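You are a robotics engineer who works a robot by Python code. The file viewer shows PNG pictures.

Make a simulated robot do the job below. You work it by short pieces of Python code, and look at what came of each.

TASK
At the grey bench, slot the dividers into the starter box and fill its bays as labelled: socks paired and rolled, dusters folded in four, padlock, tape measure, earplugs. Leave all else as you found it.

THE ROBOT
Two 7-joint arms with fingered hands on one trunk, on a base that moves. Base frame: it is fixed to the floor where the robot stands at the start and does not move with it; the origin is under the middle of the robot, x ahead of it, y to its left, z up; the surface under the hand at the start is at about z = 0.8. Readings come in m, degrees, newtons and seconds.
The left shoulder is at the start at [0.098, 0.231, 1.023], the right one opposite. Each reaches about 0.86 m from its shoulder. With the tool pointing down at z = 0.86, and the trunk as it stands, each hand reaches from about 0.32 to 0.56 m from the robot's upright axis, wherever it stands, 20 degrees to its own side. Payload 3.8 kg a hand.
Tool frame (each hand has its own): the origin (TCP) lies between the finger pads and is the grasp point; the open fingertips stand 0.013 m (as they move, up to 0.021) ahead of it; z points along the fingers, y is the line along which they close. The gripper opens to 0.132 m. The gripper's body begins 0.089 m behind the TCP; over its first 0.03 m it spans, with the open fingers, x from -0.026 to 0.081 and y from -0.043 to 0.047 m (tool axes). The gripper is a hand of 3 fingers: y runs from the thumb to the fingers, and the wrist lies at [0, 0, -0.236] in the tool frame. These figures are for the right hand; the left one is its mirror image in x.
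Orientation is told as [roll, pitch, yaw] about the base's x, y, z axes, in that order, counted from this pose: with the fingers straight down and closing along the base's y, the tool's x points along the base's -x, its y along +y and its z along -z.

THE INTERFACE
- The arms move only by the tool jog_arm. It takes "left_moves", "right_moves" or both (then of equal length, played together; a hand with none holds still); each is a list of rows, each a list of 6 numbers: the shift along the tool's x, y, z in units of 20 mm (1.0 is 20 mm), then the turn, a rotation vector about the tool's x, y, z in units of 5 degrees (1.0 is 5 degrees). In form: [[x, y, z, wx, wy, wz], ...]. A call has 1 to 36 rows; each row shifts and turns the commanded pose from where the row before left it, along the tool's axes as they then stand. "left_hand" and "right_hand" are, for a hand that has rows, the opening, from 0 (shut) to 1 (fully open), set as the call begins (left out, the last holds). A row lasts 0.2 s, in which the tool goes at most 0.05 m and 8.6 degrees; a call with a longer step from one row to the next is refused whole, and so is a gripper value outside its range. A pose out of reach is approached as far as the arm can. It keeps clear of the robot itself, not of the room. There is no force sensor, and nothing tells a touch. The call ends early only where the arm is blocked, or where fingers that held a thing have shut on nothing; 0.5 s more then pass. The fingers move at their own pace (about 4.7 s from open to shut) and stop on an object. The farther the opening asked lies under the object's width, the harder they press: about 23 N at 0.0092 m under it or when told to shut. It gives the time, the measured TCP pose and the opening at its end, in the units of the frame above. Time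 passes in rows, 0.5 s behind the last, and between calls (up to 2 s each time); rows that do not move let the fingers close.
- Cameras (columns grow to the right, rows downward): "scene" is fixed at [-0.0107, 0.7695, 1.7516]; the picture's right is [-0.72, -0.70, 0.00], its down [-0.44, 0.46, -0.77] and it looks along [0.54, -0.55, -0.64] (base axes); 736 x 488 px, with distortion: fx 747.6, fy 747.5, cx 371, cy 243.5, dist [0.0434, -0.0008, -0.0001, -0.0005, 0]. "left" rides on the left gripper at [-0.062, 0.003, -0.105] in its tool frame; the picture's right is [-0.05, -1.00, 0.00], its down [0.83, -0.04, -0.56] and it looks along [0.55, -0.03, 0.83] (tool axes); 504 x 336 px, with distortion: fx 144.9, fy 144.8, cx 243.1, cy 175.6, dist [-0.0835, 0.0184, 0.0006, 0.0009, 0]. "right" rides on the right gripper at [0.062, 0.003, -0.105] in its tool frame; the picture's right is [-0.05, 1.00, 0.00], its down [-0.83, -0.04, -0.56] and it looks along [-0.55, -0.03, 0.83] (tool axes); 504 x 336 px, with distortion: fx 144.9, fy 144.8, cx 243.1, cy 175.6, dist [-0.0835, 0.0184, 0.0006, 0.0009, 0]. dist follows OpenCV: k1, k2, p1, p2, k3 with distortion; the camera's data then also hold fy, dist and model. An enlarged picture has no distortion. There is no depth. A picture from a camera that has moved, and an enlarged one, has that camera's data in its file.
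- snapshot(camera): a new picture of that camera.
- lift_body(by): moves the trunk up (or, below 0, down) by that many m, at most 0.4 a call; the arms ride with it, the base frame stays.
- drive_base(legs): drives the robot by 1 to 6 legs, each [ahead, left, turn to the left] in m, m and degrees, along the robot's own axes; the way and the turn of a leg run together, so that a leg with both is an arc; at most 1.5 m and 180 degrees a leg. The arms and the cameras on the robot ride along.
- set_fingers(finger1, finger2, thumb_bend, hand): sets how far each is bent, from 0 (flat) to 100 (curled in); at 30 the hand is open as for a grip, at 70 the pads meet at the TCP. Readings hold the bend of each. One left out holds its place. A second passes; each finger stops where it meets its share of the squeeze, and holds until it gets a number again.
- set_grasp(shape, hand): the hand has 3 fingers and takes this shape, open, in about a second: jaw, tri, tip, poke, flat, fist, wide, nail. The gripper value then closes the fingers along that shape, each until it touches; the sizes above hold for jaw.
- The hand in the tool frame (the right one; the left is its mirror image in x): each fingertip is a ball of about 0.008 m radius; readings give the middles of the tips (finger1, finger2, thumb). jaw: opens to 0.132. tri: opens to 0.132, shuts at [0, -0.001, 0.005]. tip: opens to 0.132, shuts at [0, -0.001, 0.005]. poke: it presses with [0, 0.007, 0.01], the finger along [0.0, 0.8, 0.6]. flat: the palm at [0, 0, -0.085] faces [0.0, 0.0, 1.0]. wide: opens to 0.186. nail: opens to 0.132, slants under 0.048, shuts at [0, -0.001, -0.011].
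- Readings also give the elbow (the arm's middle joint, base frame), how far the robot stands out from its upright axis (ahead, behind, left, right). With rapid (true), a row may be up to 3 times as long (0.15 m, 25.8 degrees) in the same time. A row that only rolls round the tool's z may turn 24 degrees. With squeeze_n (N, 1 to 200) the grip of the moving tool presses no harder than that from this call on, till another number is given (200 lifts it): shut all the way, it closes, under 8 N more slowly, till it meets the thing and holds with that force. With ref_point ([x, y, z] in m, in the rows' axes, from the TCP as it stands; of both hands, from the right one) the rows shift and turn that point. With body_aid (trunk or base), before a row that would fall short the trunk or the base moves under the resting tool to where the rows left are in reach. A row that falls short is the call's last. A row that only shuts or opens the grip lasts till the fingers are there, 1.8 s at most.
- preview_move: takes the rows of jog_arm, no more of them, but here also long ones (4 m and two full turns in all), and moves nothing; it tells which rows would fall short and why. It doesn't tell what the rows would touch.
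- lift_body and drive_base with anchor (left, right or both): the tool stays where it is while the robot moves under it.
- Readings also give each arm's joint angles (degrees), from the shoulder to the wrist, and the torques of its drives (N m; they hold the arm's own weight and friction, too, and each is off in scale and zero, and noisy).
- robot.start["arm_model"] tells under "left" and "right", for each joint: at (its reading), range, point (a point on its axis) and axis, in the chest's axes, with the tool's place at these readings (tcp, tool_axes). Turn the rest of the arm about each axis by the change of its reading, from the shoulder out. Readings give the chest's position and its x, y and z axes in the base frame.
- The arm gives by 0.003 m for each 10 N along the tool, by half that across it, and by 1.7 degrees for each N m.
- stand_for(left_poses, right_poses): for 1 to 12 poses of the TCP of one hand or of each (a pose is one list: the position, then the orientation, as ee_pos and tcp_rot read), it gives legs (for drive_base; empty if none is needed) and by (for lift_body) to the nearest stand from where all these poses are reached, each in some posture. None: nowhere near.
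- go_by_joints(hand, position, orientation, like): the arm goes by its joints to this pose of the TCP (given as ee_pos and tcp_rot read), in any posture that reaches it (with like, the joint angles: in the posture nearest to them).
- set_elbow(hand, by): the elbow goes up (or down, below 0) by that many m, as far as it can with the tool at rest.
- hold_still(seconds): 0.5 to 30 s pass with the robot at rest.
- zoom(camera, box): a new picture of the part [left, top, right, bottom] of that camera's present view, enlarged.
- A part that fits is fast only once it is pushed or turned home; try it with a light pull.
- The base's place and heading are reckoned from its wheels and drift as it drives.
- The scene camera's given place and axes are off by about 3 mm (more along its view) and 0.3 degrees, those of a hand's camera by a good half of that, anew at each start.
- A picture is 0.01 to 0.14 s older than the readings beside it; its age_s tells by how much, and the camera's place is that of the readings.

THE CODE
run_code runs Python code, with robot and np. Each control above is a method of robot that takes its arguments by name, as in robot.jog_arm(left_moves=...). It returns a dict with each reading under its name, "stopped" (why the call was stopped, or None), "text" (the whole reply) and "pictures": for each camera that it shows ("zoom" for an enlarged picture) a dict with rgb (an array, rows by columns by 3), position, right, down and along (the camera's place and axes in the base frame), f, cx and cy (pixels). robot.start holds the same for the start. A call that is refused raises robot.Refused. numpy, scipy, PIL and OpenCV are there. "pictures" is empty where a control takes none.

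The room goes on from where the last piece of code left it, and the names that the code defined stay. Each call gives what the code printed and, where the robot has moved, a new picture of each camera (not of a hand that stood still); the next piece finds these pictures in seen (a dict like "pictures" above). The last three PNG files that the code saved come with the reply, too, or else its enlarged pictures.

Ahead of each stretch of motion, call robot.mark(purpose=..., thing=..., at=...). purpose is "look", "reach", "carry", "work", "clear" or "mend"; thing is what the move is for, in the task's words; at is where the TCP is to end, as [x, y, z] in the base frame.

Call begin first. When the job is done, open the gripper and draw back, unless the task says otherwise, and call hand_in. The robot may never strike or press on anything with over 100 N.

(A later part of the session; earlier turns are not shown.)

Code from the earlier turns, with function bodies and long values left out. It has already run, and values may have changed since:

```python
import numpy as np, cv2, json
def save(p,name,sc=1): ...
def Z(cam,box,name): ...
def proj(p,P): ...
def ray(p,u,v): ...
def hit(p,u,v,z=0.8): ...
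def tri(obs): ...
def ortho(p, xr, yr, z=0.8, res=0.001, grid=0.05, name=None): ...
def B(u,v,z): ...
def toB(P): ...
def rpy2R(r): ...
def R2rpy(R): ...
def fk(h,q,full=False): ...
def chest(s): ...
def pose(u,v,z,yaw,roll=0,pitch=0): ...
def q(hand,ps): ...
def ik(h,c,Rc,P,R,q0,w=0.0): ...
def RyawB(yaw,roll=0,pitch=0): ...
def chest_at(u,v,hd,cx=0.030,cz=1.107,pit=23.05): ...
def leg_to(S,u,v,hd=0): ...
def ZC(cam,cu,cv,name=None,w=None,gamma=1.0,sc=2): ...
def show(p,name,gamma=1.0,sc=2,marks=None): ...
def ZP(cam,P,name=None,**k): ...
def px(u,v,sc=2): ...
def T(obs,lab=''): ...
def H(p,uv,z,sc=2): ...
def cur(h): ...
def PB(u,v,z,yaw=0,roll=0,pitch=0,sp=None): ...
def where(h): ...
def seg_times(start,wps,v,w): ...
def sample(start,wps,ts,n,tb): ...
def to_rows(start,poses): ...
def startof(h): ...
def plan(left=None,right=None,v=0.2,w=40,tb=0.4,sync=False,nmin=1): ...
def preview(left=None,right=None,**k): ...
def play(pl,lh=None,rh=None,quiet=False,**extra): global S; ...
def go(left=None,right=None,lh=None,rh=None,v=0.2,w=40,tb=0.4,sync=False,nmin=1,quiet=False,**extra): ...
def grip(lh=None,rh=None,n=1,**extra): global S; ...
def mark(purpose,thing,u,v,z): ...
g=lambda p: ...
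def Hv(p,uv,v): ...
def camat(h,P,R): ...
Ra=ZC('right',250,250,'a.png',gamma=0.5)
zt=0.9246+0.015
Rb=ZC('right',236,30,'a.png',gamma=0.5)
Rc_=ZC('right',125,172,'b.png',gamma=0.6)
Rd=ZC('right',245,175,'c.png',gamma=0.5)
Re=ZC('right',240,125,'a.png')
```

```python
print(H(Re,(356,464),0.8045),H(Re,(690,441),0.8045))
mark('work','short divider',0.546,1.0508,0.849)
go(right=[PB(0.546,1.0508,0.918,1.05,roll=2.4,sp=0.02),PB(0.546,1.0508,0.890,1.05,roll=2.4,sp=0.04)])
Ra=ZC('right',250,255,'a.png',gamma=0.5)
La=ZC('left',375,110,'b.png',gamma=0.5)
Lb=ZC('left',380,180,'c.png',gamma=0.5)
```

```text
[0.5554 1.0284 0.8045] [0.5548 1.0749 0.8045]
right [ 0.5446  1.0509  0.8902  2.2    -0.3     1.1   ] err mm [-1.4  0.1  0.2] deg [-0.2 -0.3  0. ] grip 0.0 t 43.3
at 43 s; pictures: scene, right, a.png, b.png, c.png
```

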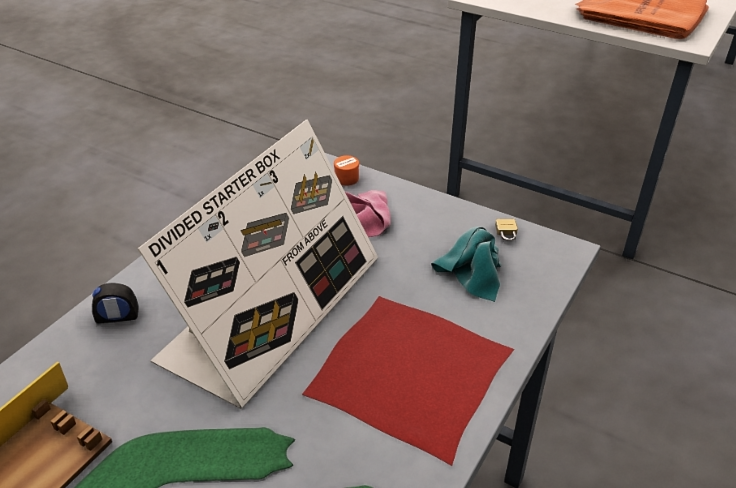

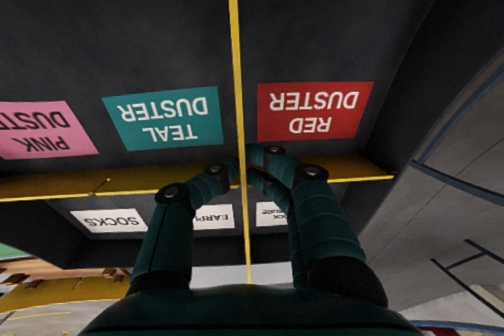

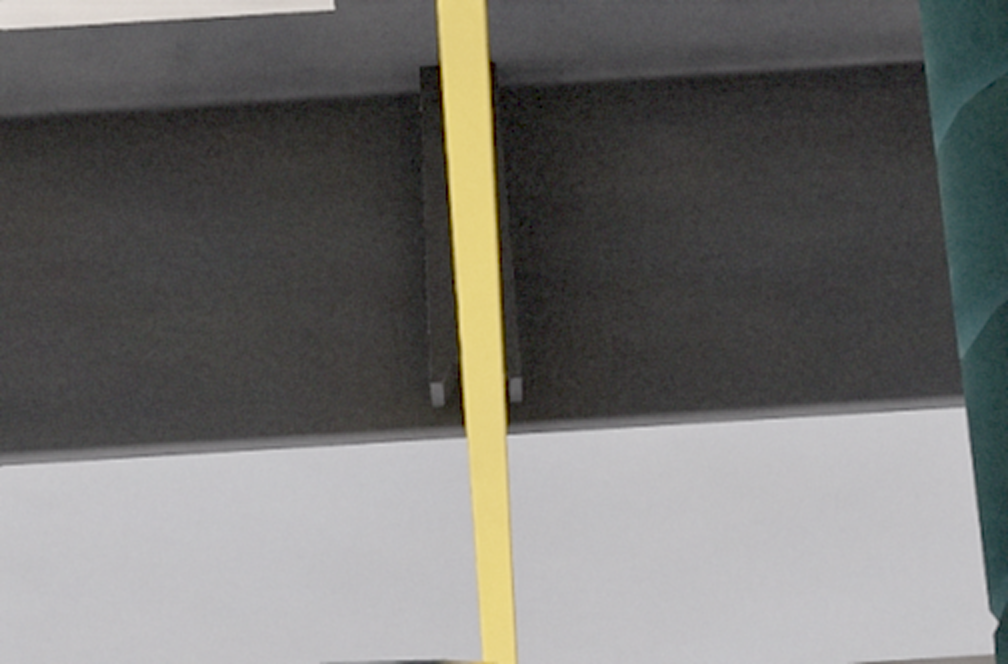

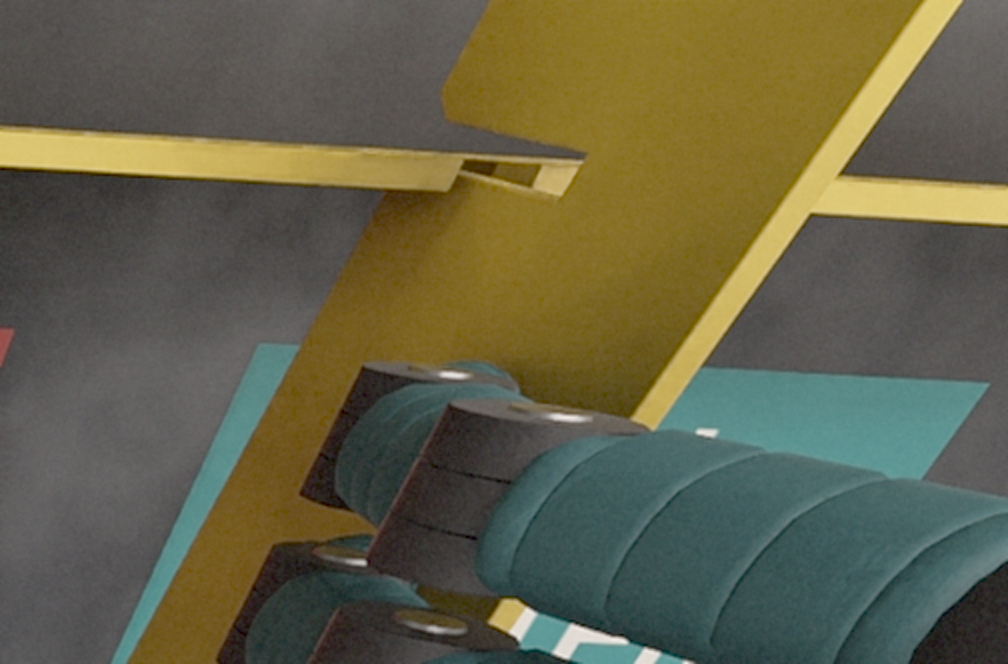

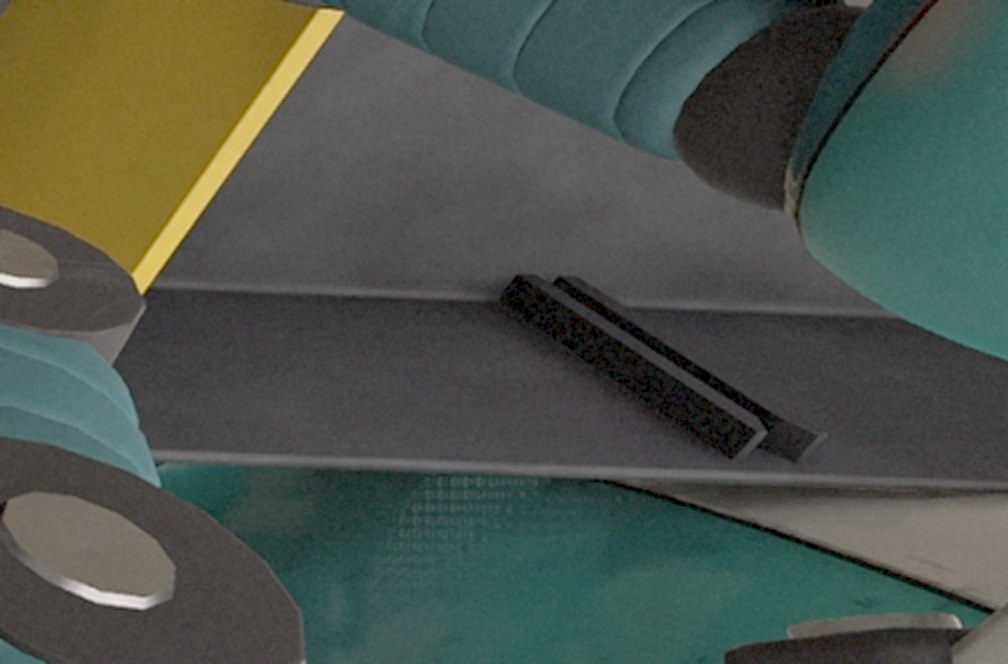

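```python
def Hv2(p,uv,v): return Hv(p,px(*uv),v)
for v in(1.055,1.057):
    print(v,'notch top',Hv2(La,(587,153),v),Hv2(La,(557,199),v),'far side low',Hv2(La,(447,121),v),'chamfer end',Hv2(La,(443,90),v))
    print(' bottom edge',Hv2(La,(490,0),v),Hv2(La,(130,660),v),' top edge',Hv2(La,(922,0),v),Hv2(La,(635,415),v),Hv2(Lb,(133,275),v))
print('long notch',H(La,(457,176),0.8643+0.003))
p=robot.snapshot(camera='left')['pictures']['left']; show(p,'a.png',0.6)
Lc=ZC('left',430,35,'b.png',gamma=0.5)
```

```text
1.055 notch top [0.5938 1.055  0.881 ] [0.5886 1.055  0.8803] far side low [0.5967 1.055  0.856 ] chamfer end [0.6004 1.055  0.8525]
 bottom edge [0.6108 1.055  0.8531] [0.5148 1.055  0.8442]  top edge [0.6089 1.055  0.9112] [0.5671 1.055  0.9075] [0.465  1.055  0.8968]
1.057 notch top [0.5938 1.057  0.8833] [0.5887 1.057  0.8825] far side low [0.5967 1.057  0.8585] chamfer end [0.6003 1.057  0.8551]
 bottom edge [0.6106 1.057  0.8557] [0.5155 1.057  0.8468]  top edge [0.6087 1.057  0.9132] [0.5673 1.057  0.9095] [0.4662 1.057  0.8989]
long notch [0.5904 1.059  0.8673]
at 43 s; pictures: a.png, b.png
```

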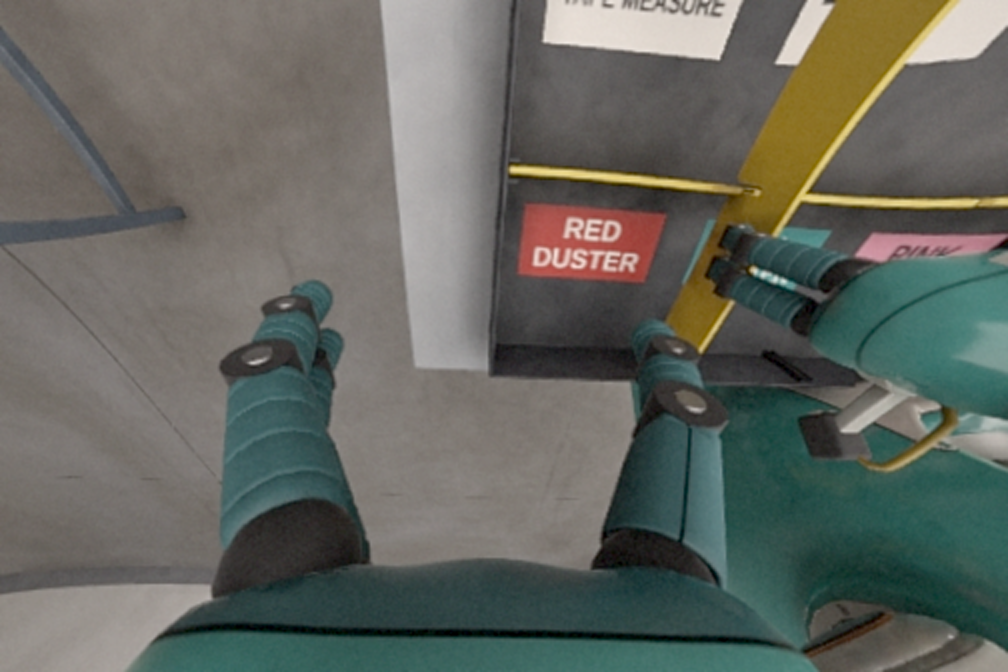

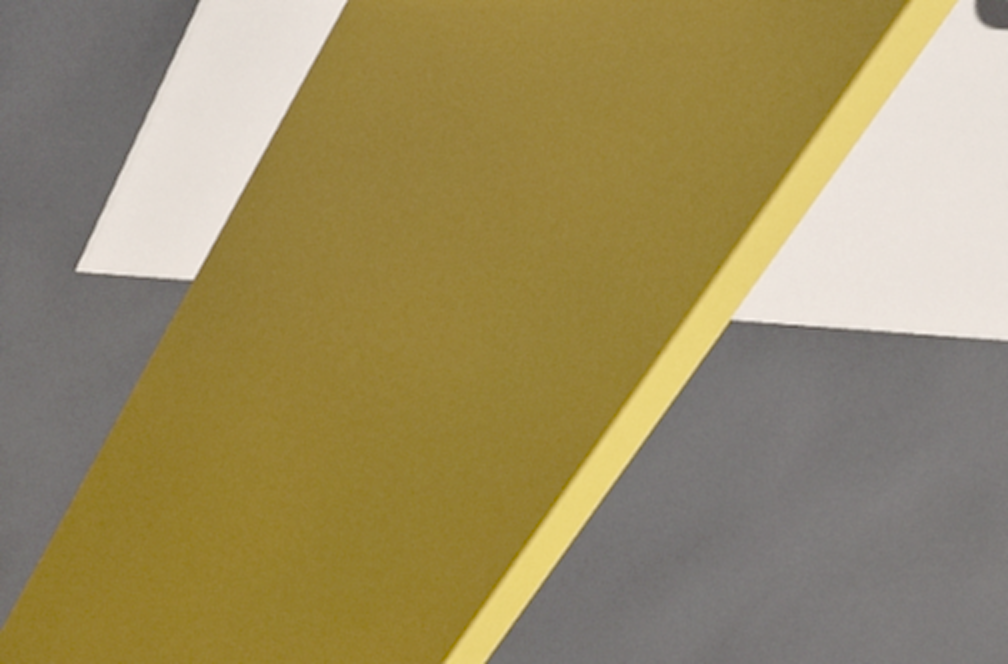

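```python
mark('mend','short divider',0.543,1.0508,0.921)
go(right=[PB(0.5431,1.0508,0.921,1.05,roll=2.4,pitch=5.4,sp=0.03)],w=8)
Ra=ZC('right',250,255,'a.png',gamma=0.5)
La=ZC('left',385,110,'b.png',gamma=0.5)
Lb=ZC('left',375,170,'c.png',gamma=0.5)
```

```text
right [0.5429 1.051  0.9204 2.4    5.     1.    ] err mm [-0.2  0.2 -0.6] deg [ 0.  -0.4 -0. ] grip 0.0 t 45.2
at 45 s; pictures: scene, right, a.png, b.png, c.png
```

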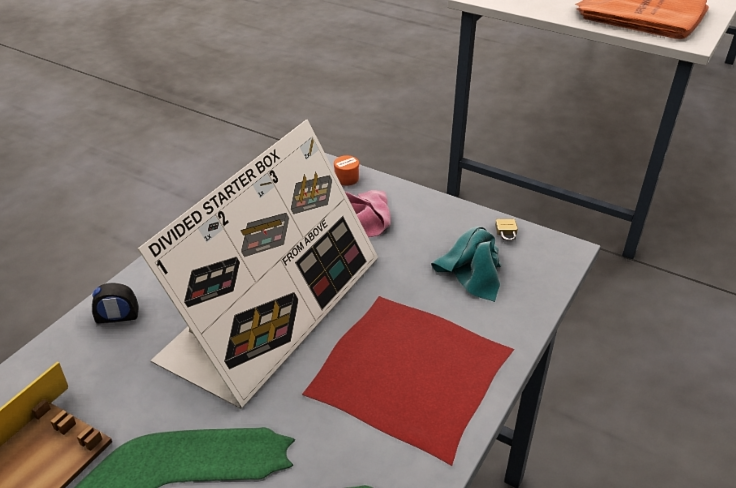

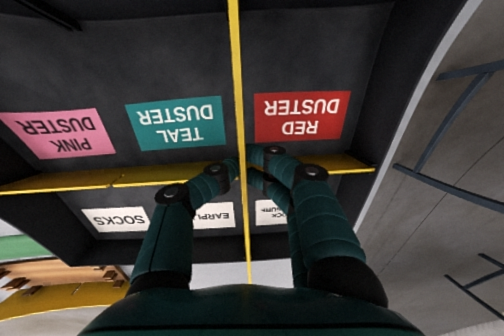

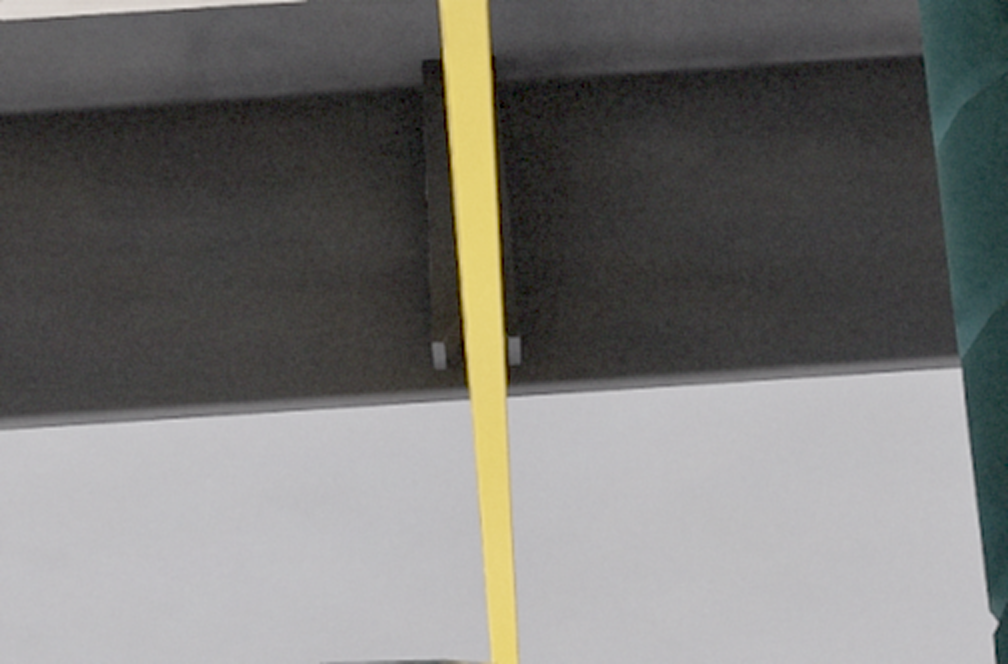

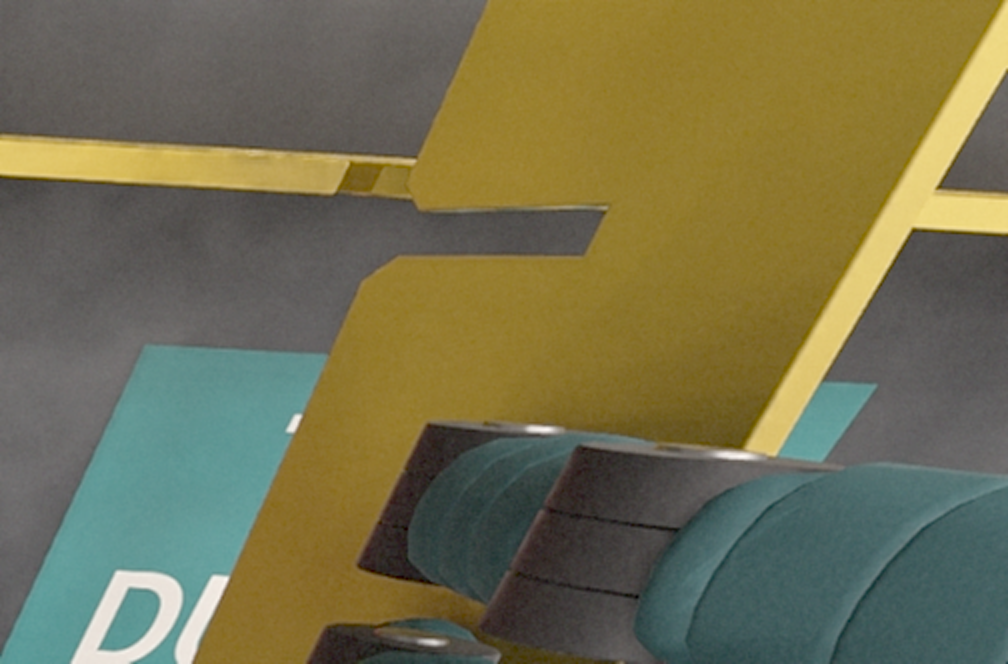

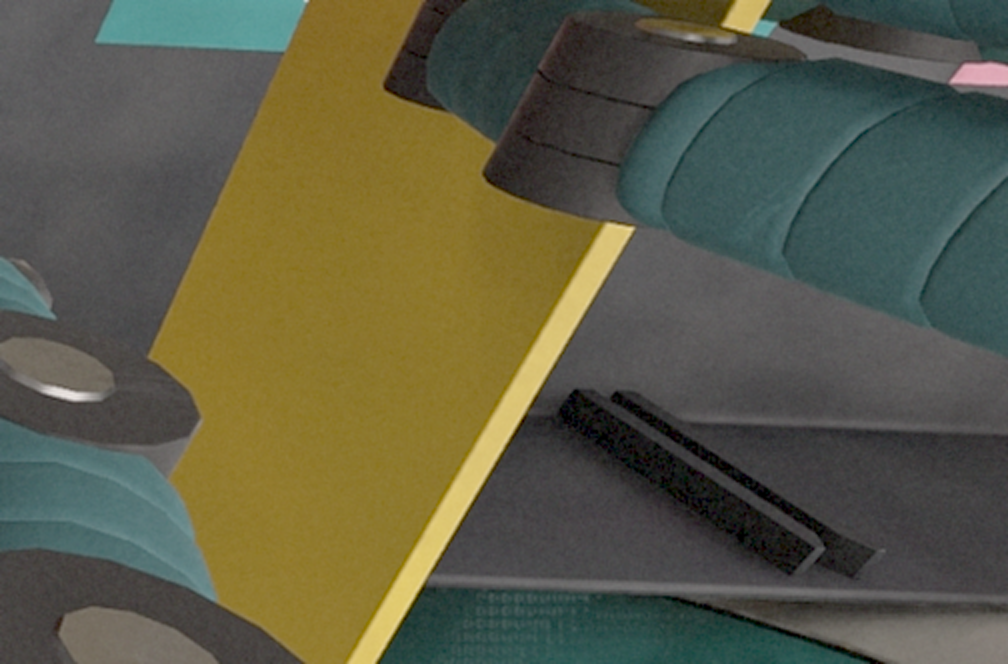

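```python
v=1.055
print('notch top',Hv2(La,(608,206),v),Hv2(La,(585,255),v),'low',Hv2(La,(420,209),v),Hv2(La,(398,256),v))
print(' bottom edge',Hv2(La,(486,0),v),Hv2(La,(195,660),v),Hv2(Lb,(150,355),v),' top edge',Hv2(La,(1003,3),v),Hv2(La,(747,445),v),Hv2(Lb,(349,660),v))
print('long',H(La,(340,177),0.8643+0.003))
zt=0.935
print('ribs',H(Ra,(439,344),0.862),H(Ra,(515,339),0.862),'rim',H(Ra,(420,393),0.869),H(Ra,(420,403),0.869))
```

```text
notch top [0.5896 1.055  0.9027] [0.5846 1.055  0.9034] low [0.5876 1.055  0.8776] [0.5821 1.055  0.878 ]
 bottom edge [0.6105 1.055  0.8709] [0.5274 1.055  0.8803] [0.4652 1.055  0.8864]  top edge [0.6084 1.055  0.9295] [0.5691 1.055  0.9337] [0.4496 1.055  0.9453]
long [0.5905 1.0594 0.8673]
ribs [0.7655 1.0479 0.862 ] [0.7654 1.0615 0.862 ] rim [0.7679 1.0442 0.869 ] [0.7709 1.0441 0.869 ]
at 45 s; pictures: none, as the robot has not moved
```

```python
mark('work','short divider',0.5447,1.0508,0.849)
go(right=[PB(0.5490,1.0505,0.920,1.05,roll=2.4,pitch=5.2,sp=0.015),PB(0.5447,1.0505,0.8996,1.05,roll=2.4,pitch=-1.2,sp=0.02),PB(0.5447,1.0505,0.890,1.05,roll=2.4,pitch=-1.2,sp=0.03)],w=8)
Ra=ZC('right',250,255,'a.png',gamma=0.5)
La=ZC('left',375,110,'b.png',gamma=0.5)
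Lb=ZC('left',360,170,'c.png',gamma=0.5)
```

```text
right [ 0.5436  1.0505  0.8897  2.3    -1.2     1.1   ] err mm [-1.1 -0.  -0.3] deg [-0.1 -0.   0. ] grip 0.0 t 47.6
at 48 s; pictures: scene, right, a.png, b.png, c.png
```

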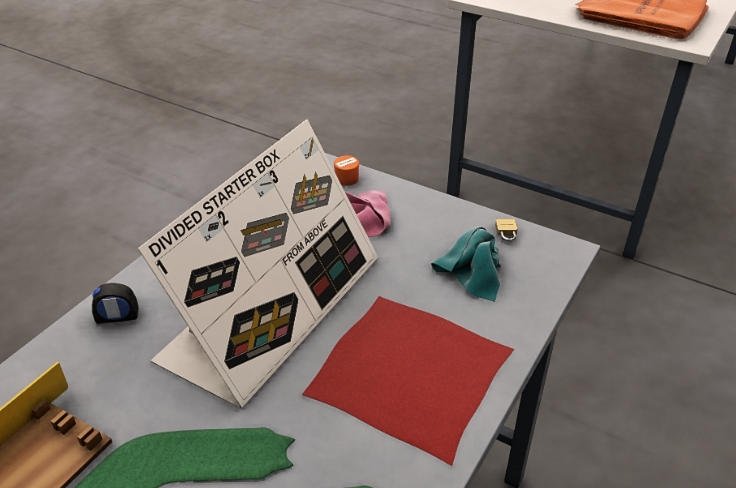

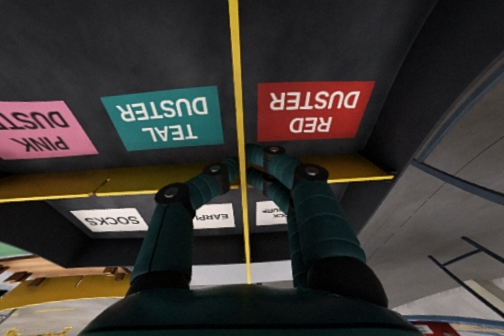

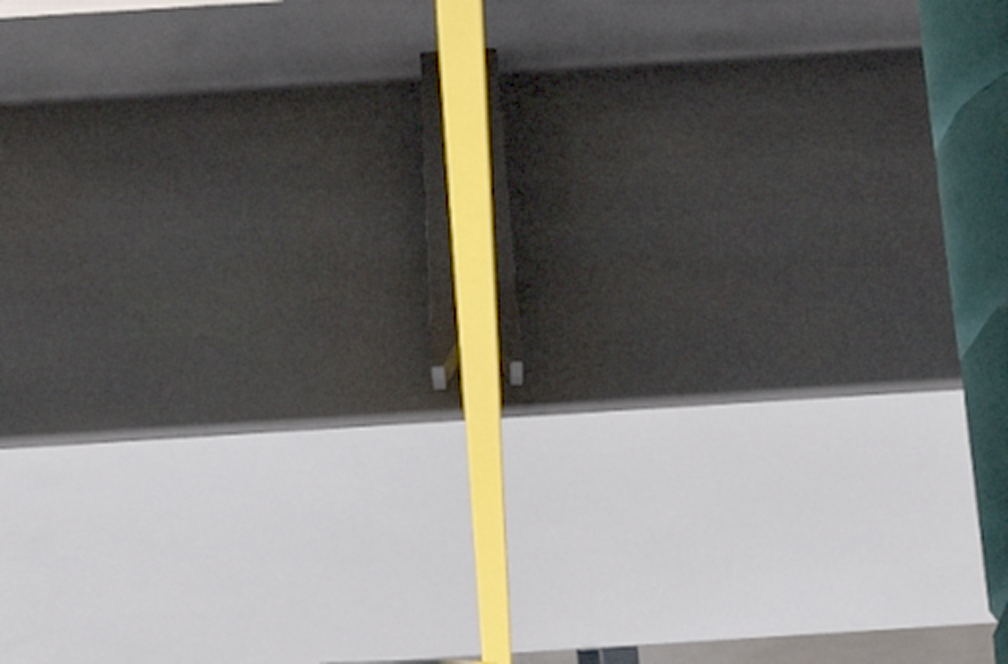

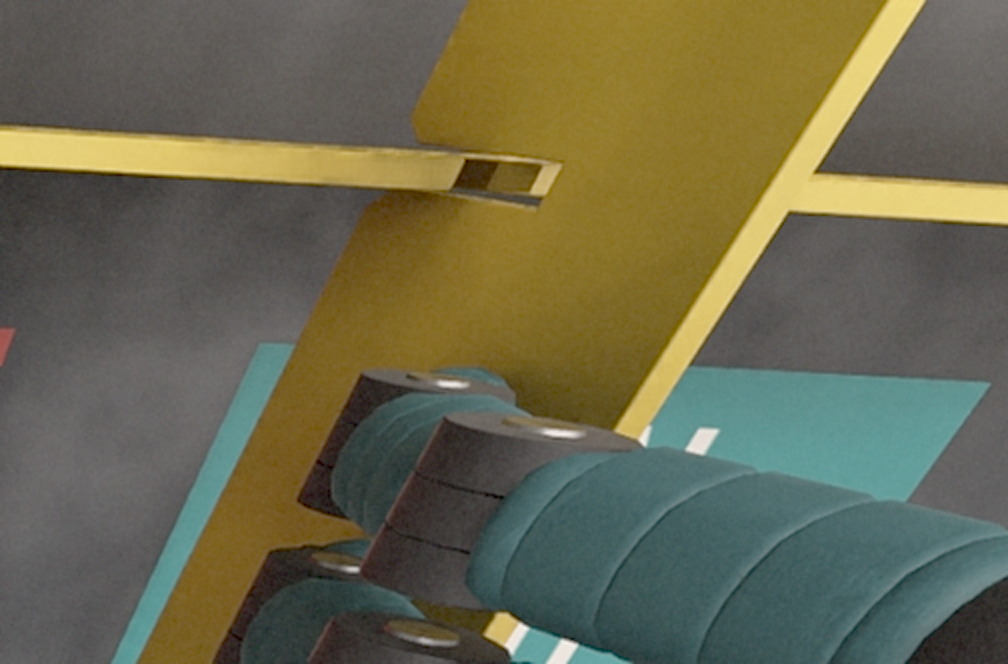

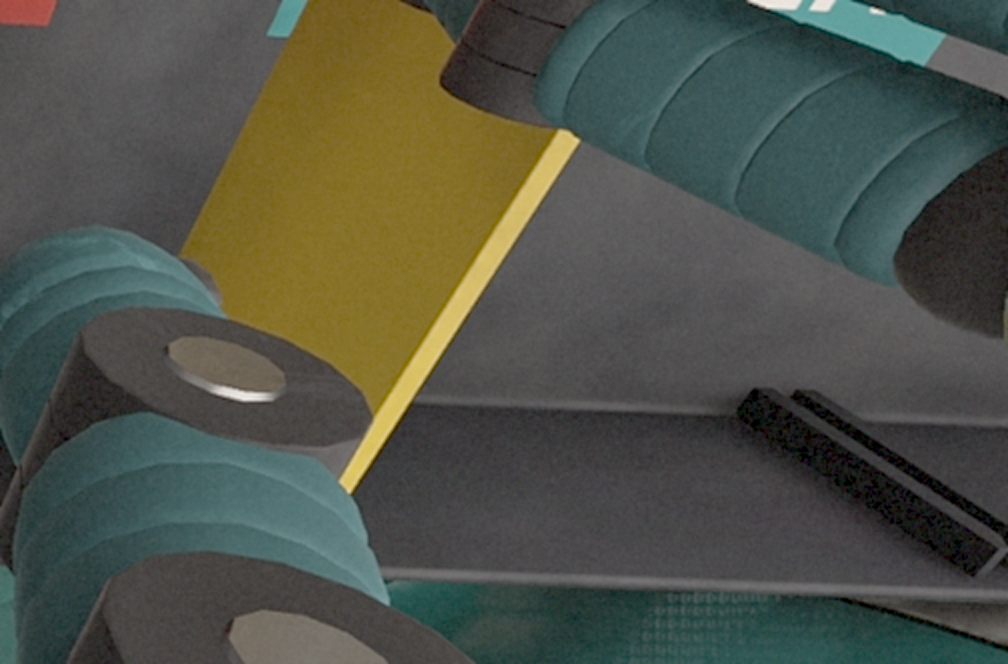

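```python
print('notch top',Hv2(La,(563,162),v),Hv2(La,(537,208),v),'low',Hv2(La,(420,140),v))
print(' bottom edge',Hv2(La,(467,0),v),Hv2(La,(125,660),v),Hv2(Lb,(180,255),v),' top edge',Hv2(La,(887,0),v),Hv2(La,(616,430),v),Hv2(Lb,(340,480),v))
```

```text
notch top [0.5926 1.055  0.8783] [0.5874 1.055  0.8781] low [0.5942 1.055  0.8529]
 bottom edge [0.6109 1.055  0.8491] [0.5143 1.055  0.8431] [0.4613 1.055  0.8442]  top edge [0.609  1.055  0.9076] [0.565  1.055  0.9063] [0.4501 1.055  0.9024]
at 48 s; pictures: none, as the robot has not moved
```

```python
go(right=[PB(0.5436,1.0503,0.885,1.0,roll=2.4,pitch=0.8,sp=0.02),PB(0.5438,1.0503,0.868,1.0,roll=2.4,pitch=0.8,sp=0.03)],w=8)
La=ZC('left',365,110,'b.png',gamma=0.5)
```

```text
right [0.5445 1.0506 0.8677 2.5    0.8    1.1   ] err mm [ 0.7  0.3 -0.3] deg [0.1 0.  0.1] grip 0.0 t 49.3
at 49 s; pictures: scene, right, b.png
```

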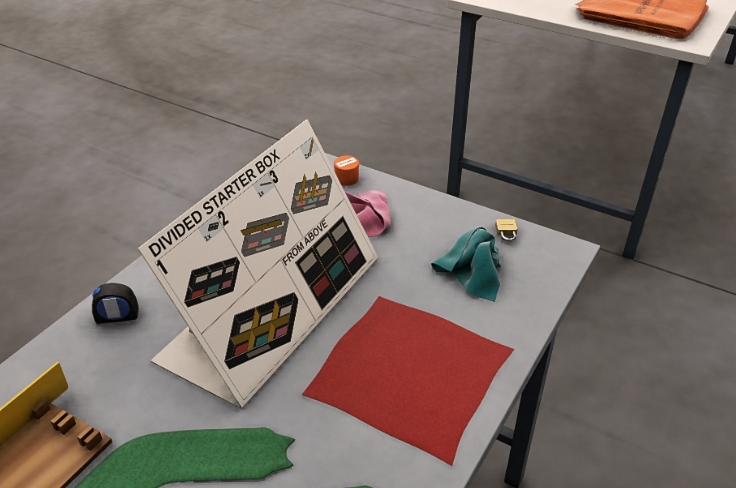

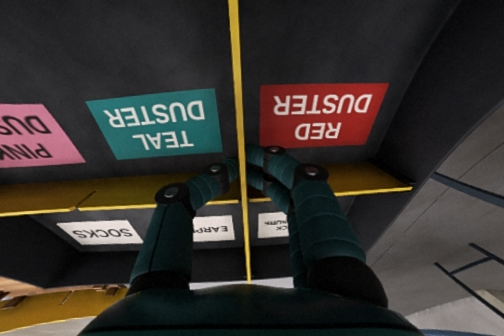

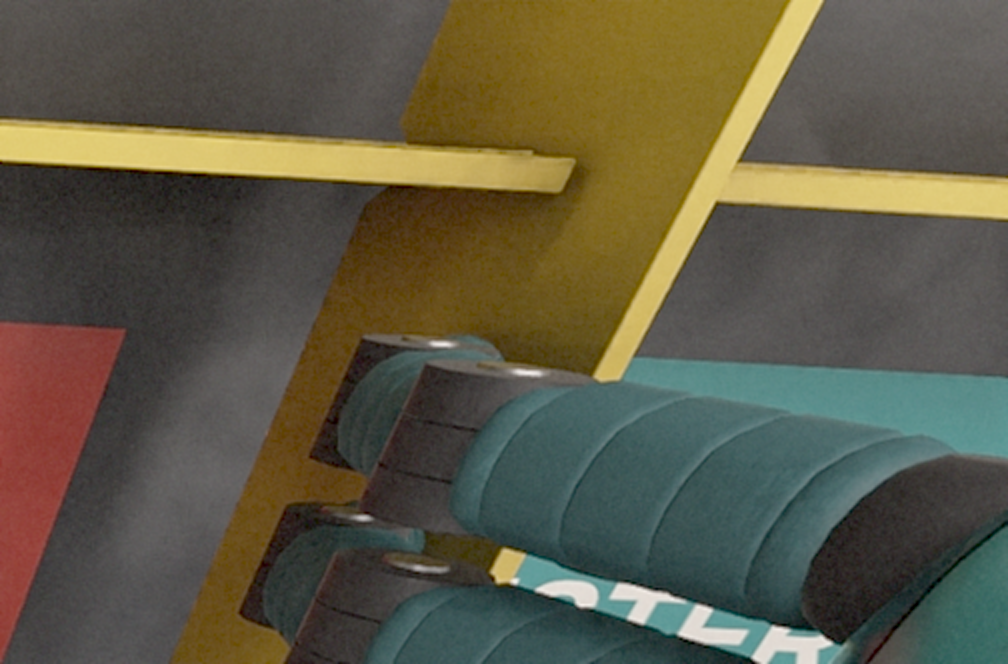

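```python
print(' bottom edge',Hv2(La,(450,0),v),Hv2(La,(172,660),v),' top edge',Hv2(La,(787,0),v),Hv2(La,(597,372),v))
go(right=[PB(0.5440,1.0504,0.853,1.0,roll=2.4,pitch=0.3,sp=0.03),PB(0.5440,1.0504,0.843,1.0,roll=2.4,pitch=0.0,sp=0.02)],w=8)
La=ZC('left',360,110,'b.png',gamma=0.5)
```

```text
bottom edge [0.6117 1.055  0.8234] [0.5091 1.055  0.8267]  top edge [0.6099 1.055  0.8816] [0.5684 1.055  0.8834]
right [0.5444 1.0511 0.849  2.6    0.1    1.    ] err mm [0.4 0.7 6. ] deg [ 0.2  0.1 -0. ] grip 0.0003 t 51.1
at 51 s; pictures: scene, right, b.png
```

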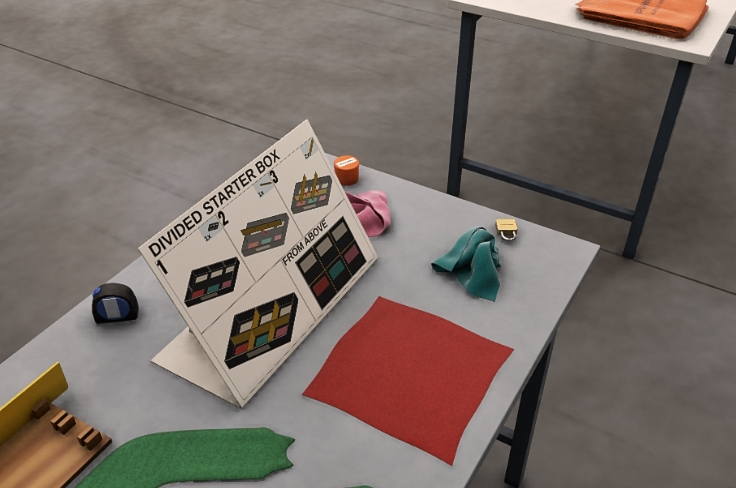

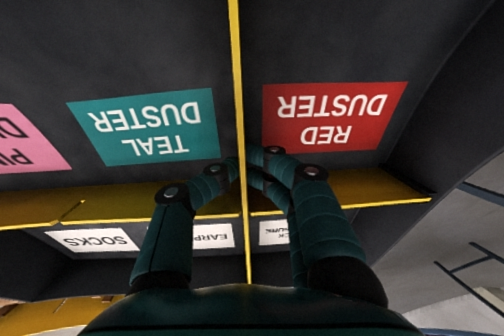

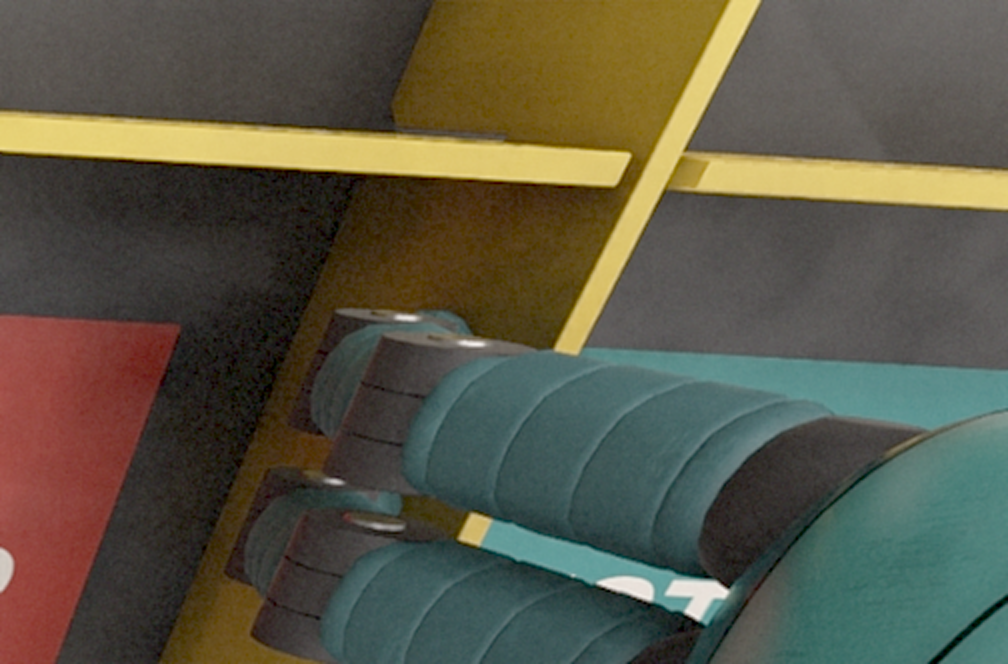

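```python
print(' bottom edge',Hv2(La,(436,0),v),Hv2(La,(160,660),v),' top edge',Hv2(La,(728,0),v),Hv2(La,(555,348),v))
mark('clear','short divider',0.544,1.0504,0.91)
go(right=[PB(0.5442,1.0507,0.8495,1.0,roll=2.4,sp=0.02)],rh=0.2,nmin=4)
mark('reach','short divider',0.970,0.564,0.895)
wps=[PB(0.5442,1.0507,0.905,1.0,roll=2.4,sp=0.12),PB(0.58,1.0,0.935,-8,roll=2.4),PB(0.95,0.585,0.935,-89.15,roll=2.4),PB(0.970,0.564,0.895,-89.15,roll=2.4,sp=0.1)]
preview(right=wps)
go(right=wps,rh=0.22)
Ra=ZC('right',238,35,'a.png')
Rc_=ZC('right',251,245,'c.png')
```

```text
bottom edge [0.6115 1.055  0.8084] [0.5021 1.055  0.8085]  top edge [0.6098 1.055  0.8656] [0.5682 1.055  0.8662]
right [0.5443 1.051  0.849  2.4    0.1    1.1   ] err mm [ 0.1  0.3 -0.5] deg [-0.   0.1  0.1] grip 0.0273 t 53.0
23 every row is in reach
right fingertips at the last pose, as now bent (base frame): [[0.84, 0.78, 0.891], [0.846, 0.757, 0.891], [0.801, 0.758, 0.89]]
right [  0.9697   0.5639   0.8949   2.6      0.2    -89.4   ] err mm [-0.3 -0.1 -0.1] deg [ 0.2 -0.2 -0.3] grip 0.0308 t 57.9
at 58 s; pictures: scene, right, a.png, c.png
```

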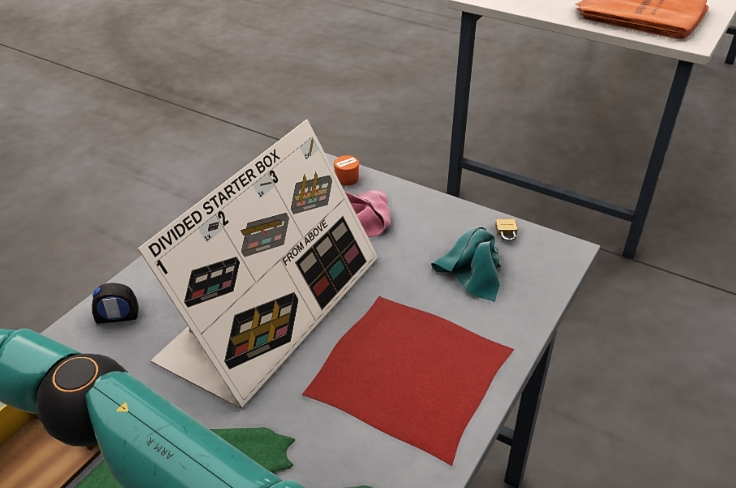

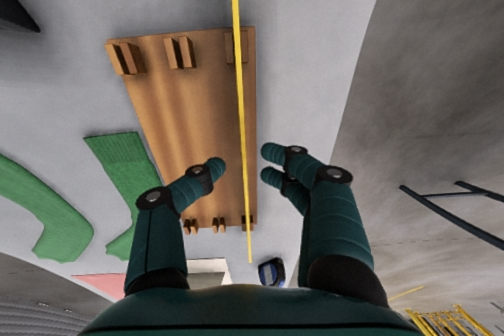

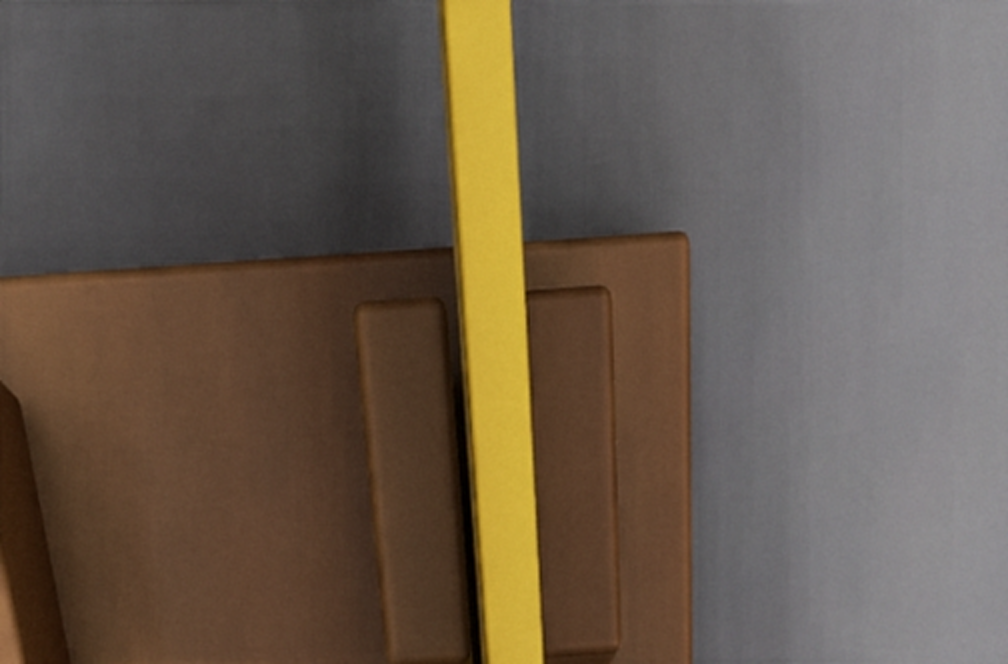

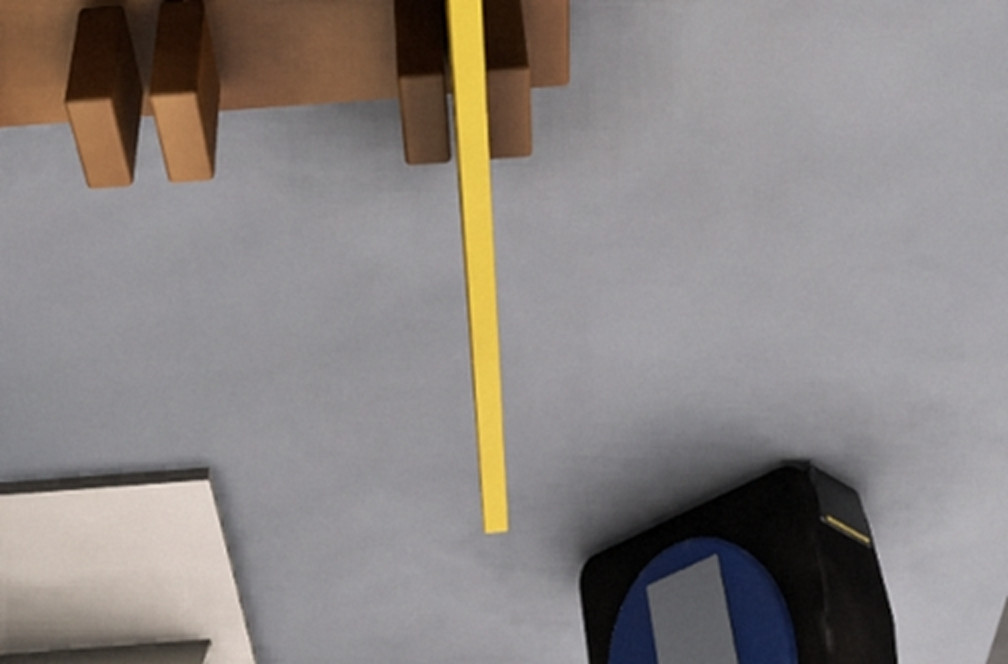

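```python
a=H(Ra,(478,5),0.87); b=H(Rc_,(496,532),0.87); print(a,b)
Rtape1=ZC('right',270,268)
yaw=np.degrees(np.arctan2(b[0]-a[0],a[1]-b[1])); ug=np.interp(0.564,[b[1],a[1]],[b[0],a[0]]); print(yaw,ug)
go(right=[PB(ug-0.0003,0.564,0.855,-90+yaw,roll=2.4)],v=0.08,rh=0.2)
grip(rh=0.0)
mark('carry','short divider',0.547,0.865,0.93)
go(right=[PB(ug,0.564,0.90,-89.16,roll=2.4,sp=0.08),PB(ug-0.012,0.573,0.955,-89.16,roll=2.4,sp=0.12),PB(0.62,0.82,0.96,-5,roll=2.4),PB(0.555,0.86,0.95,1.0,roll=2.4,pitch=2),PB(0.547,0.865,0.931,1.0,roll=2.4,pitch=2.3,sp=0.08)],tb=0.5)
Ra=ZC('right',250,240,'a.png',gamma=0.5)
La=ZC('left',468,105,'b.png',gamma=0.5)
Re=ZC('right',240,125,'c.png')
```

```text
[0.9691 0.6698 0.87  ] [0.9741 0.3443 0.87  ]
0.8757026419195115 0.9707156314829176
right [  0.9707   0.5638   0.8551   2.6      0.2    -89.4   ] err mm [ 0.3 -0.2  0.1] deg [ 0.2 -0.2 -0.3] grip 0.0257 t 59.3
right [  0.9708   0.5637   0.855    2.6      0.2    -89.4   ] grip 0.0 [70.0, 70.0, 71.0] None
right [0.5475 0.8658 0.9303 2.6    2.2    0.9   ] err mm [ 0.5  0.8 -0.7] deg [ 0.2 -0.1 -0.1] grip 0.0 t 65.9
at 66 s; pictures: scene, right, a.png, b.png, c.png
```

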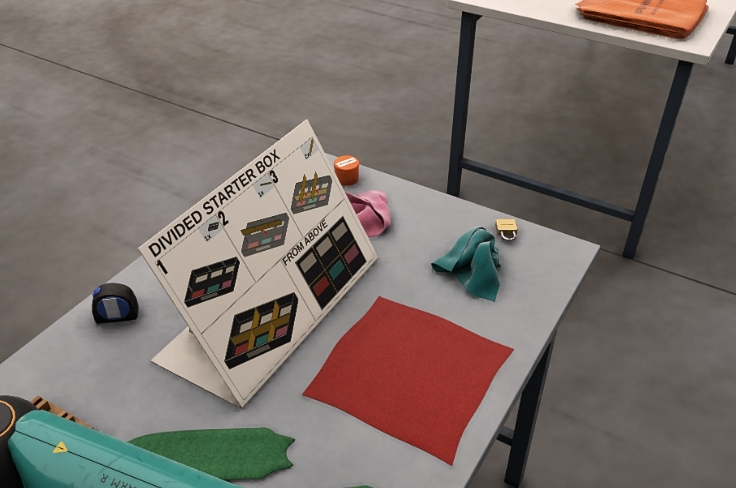

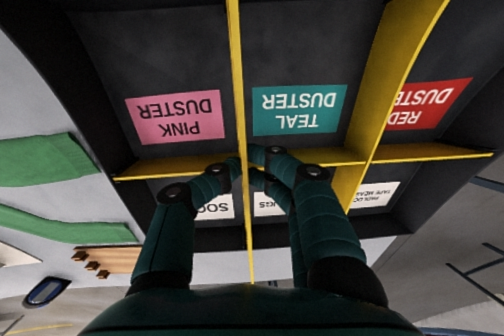

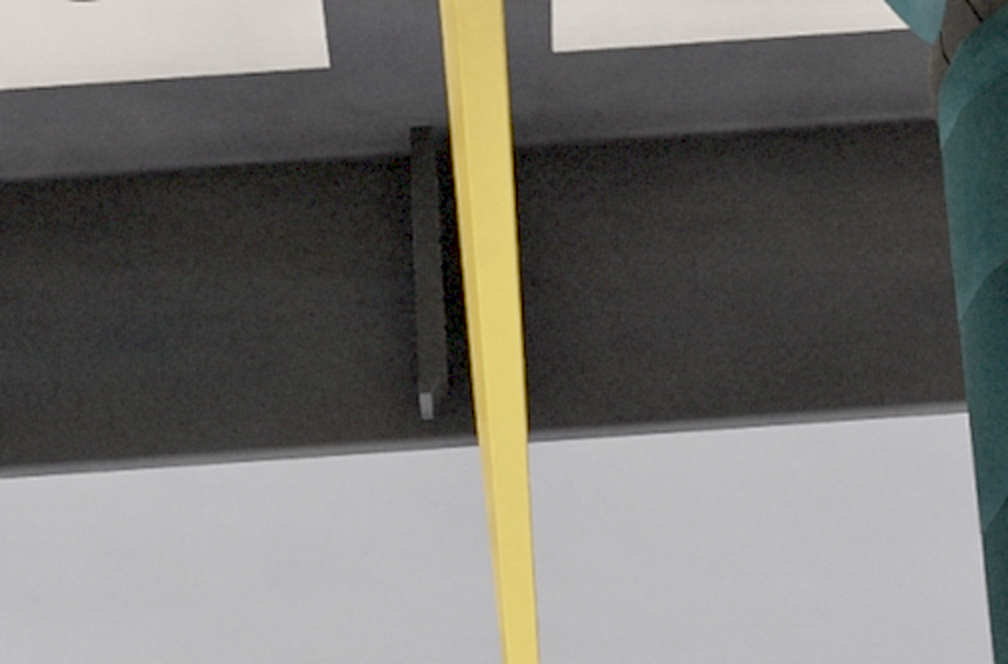

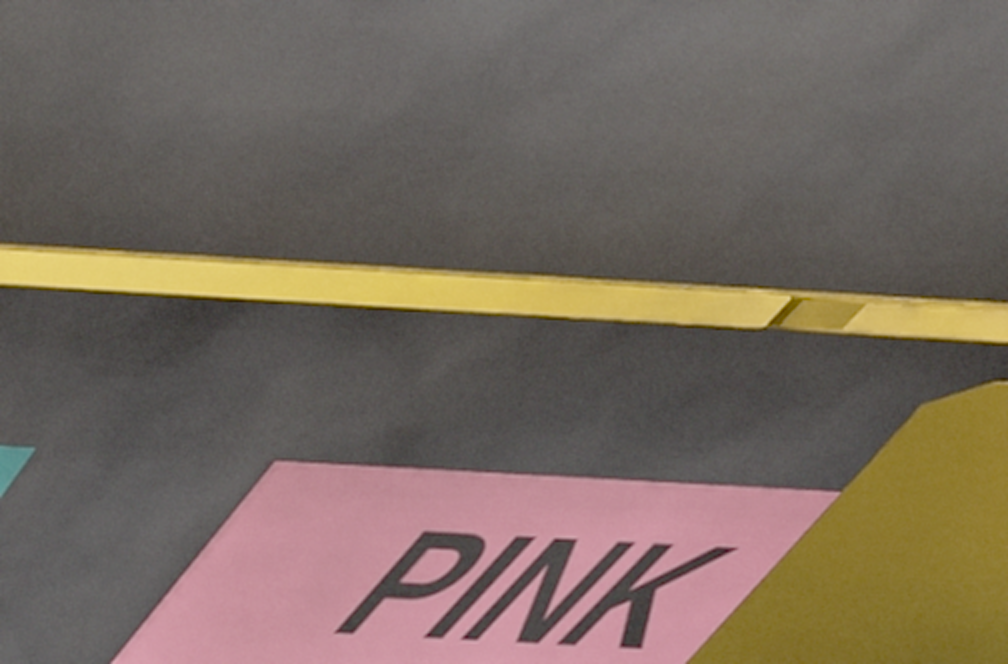

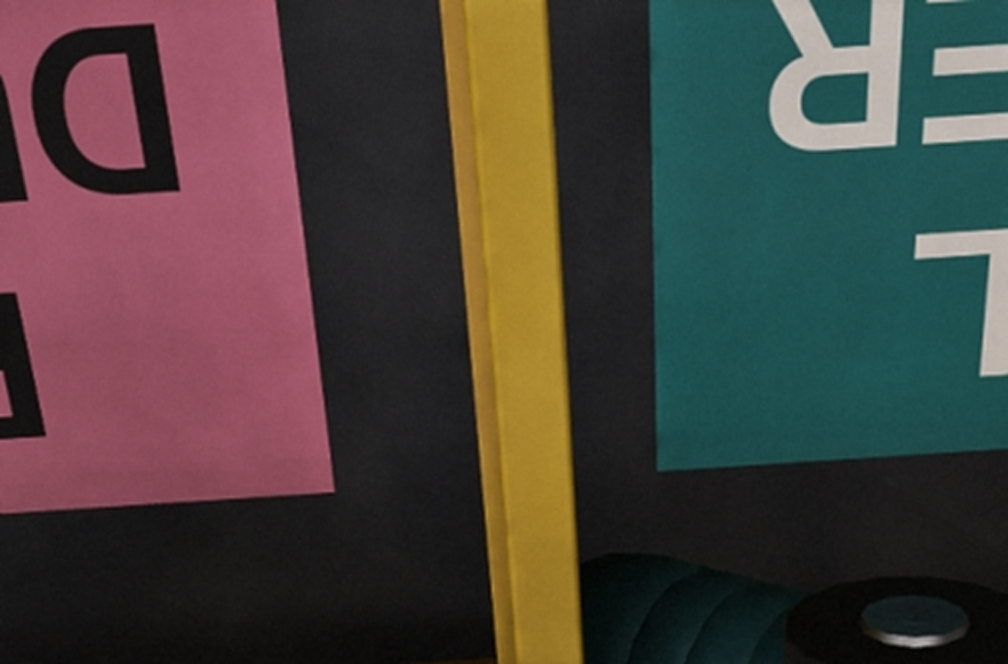

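```python
def Hp(p,uv,z0,sl,u0=0.5475):
    z=z0
    for _ in range(20): X=H(p,uv,z); z=z0-(X[0]-u0)*sl
    return X
sl=np.tan(np.radians(3.2))
print('top',Hp(Re,(506,3),0.9453,sl),Hp(Re,(548,660),0.9453,sl),Hp(Ra,(478,3),0.9453,sl),Hp(Ra,(524,660),0.9453,sl))
print('bottom right face',Hp(Re,(440,3),0.8853,sl),Hp(Re,(497,660),0.8853,sl),Hp(Ra,(440,3),0.8853,sl),Hp(Ra,(473,400),0.8853,sl))
print('labels',H(Re,(334,491),0.8045),H(Re,(657,471),0.8045),H(Ra,(330,67),0.8045),H(Ra,(552,52),0.8045),'rib',H(Ra,(426,396),0.8655),'rim',H(Ra,(420,441),0.869))
Lb=ZC('left',480,115,'b.png',gamma=0.5)
print('long notch',H(La,(815,315),0.8673),'short notch near chamfer',Hv2(La,(920,406),0.872),Hv2(La,(992,382),0.872),Hv2(La,(690,660),0.872))
```

```text
top [0.4923 0.8659 0.9484] [0.5264 0.8667 0.9465] [0.5856 0.8686 0.9432] [0.7059 0.8723 0.9364]
bottom right face [0.4944 0.862  0.8883] [0.5515 0.8636 0.8851] [0.6507 0.8666 0.8795] [0.7514 0.8693 0.8739]
labels [0.5576 0.8417 0.8045] [0.5571 0.888  0.8045] [0.744  0.8448 0.8045] [0.7436 0.8906 0.8045] rib [0.7627 0.8611 0.8655] rim [0.7707 0.8596 0.869 ]
long notch [0.5921 0.8691 0.8673] short notch near chamfer [0.5828 0.872  0.8848] [0.5861 0.872  0.8883] [0.5498 0.872  0.8869]
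at 66 s; pictures: b.png
```

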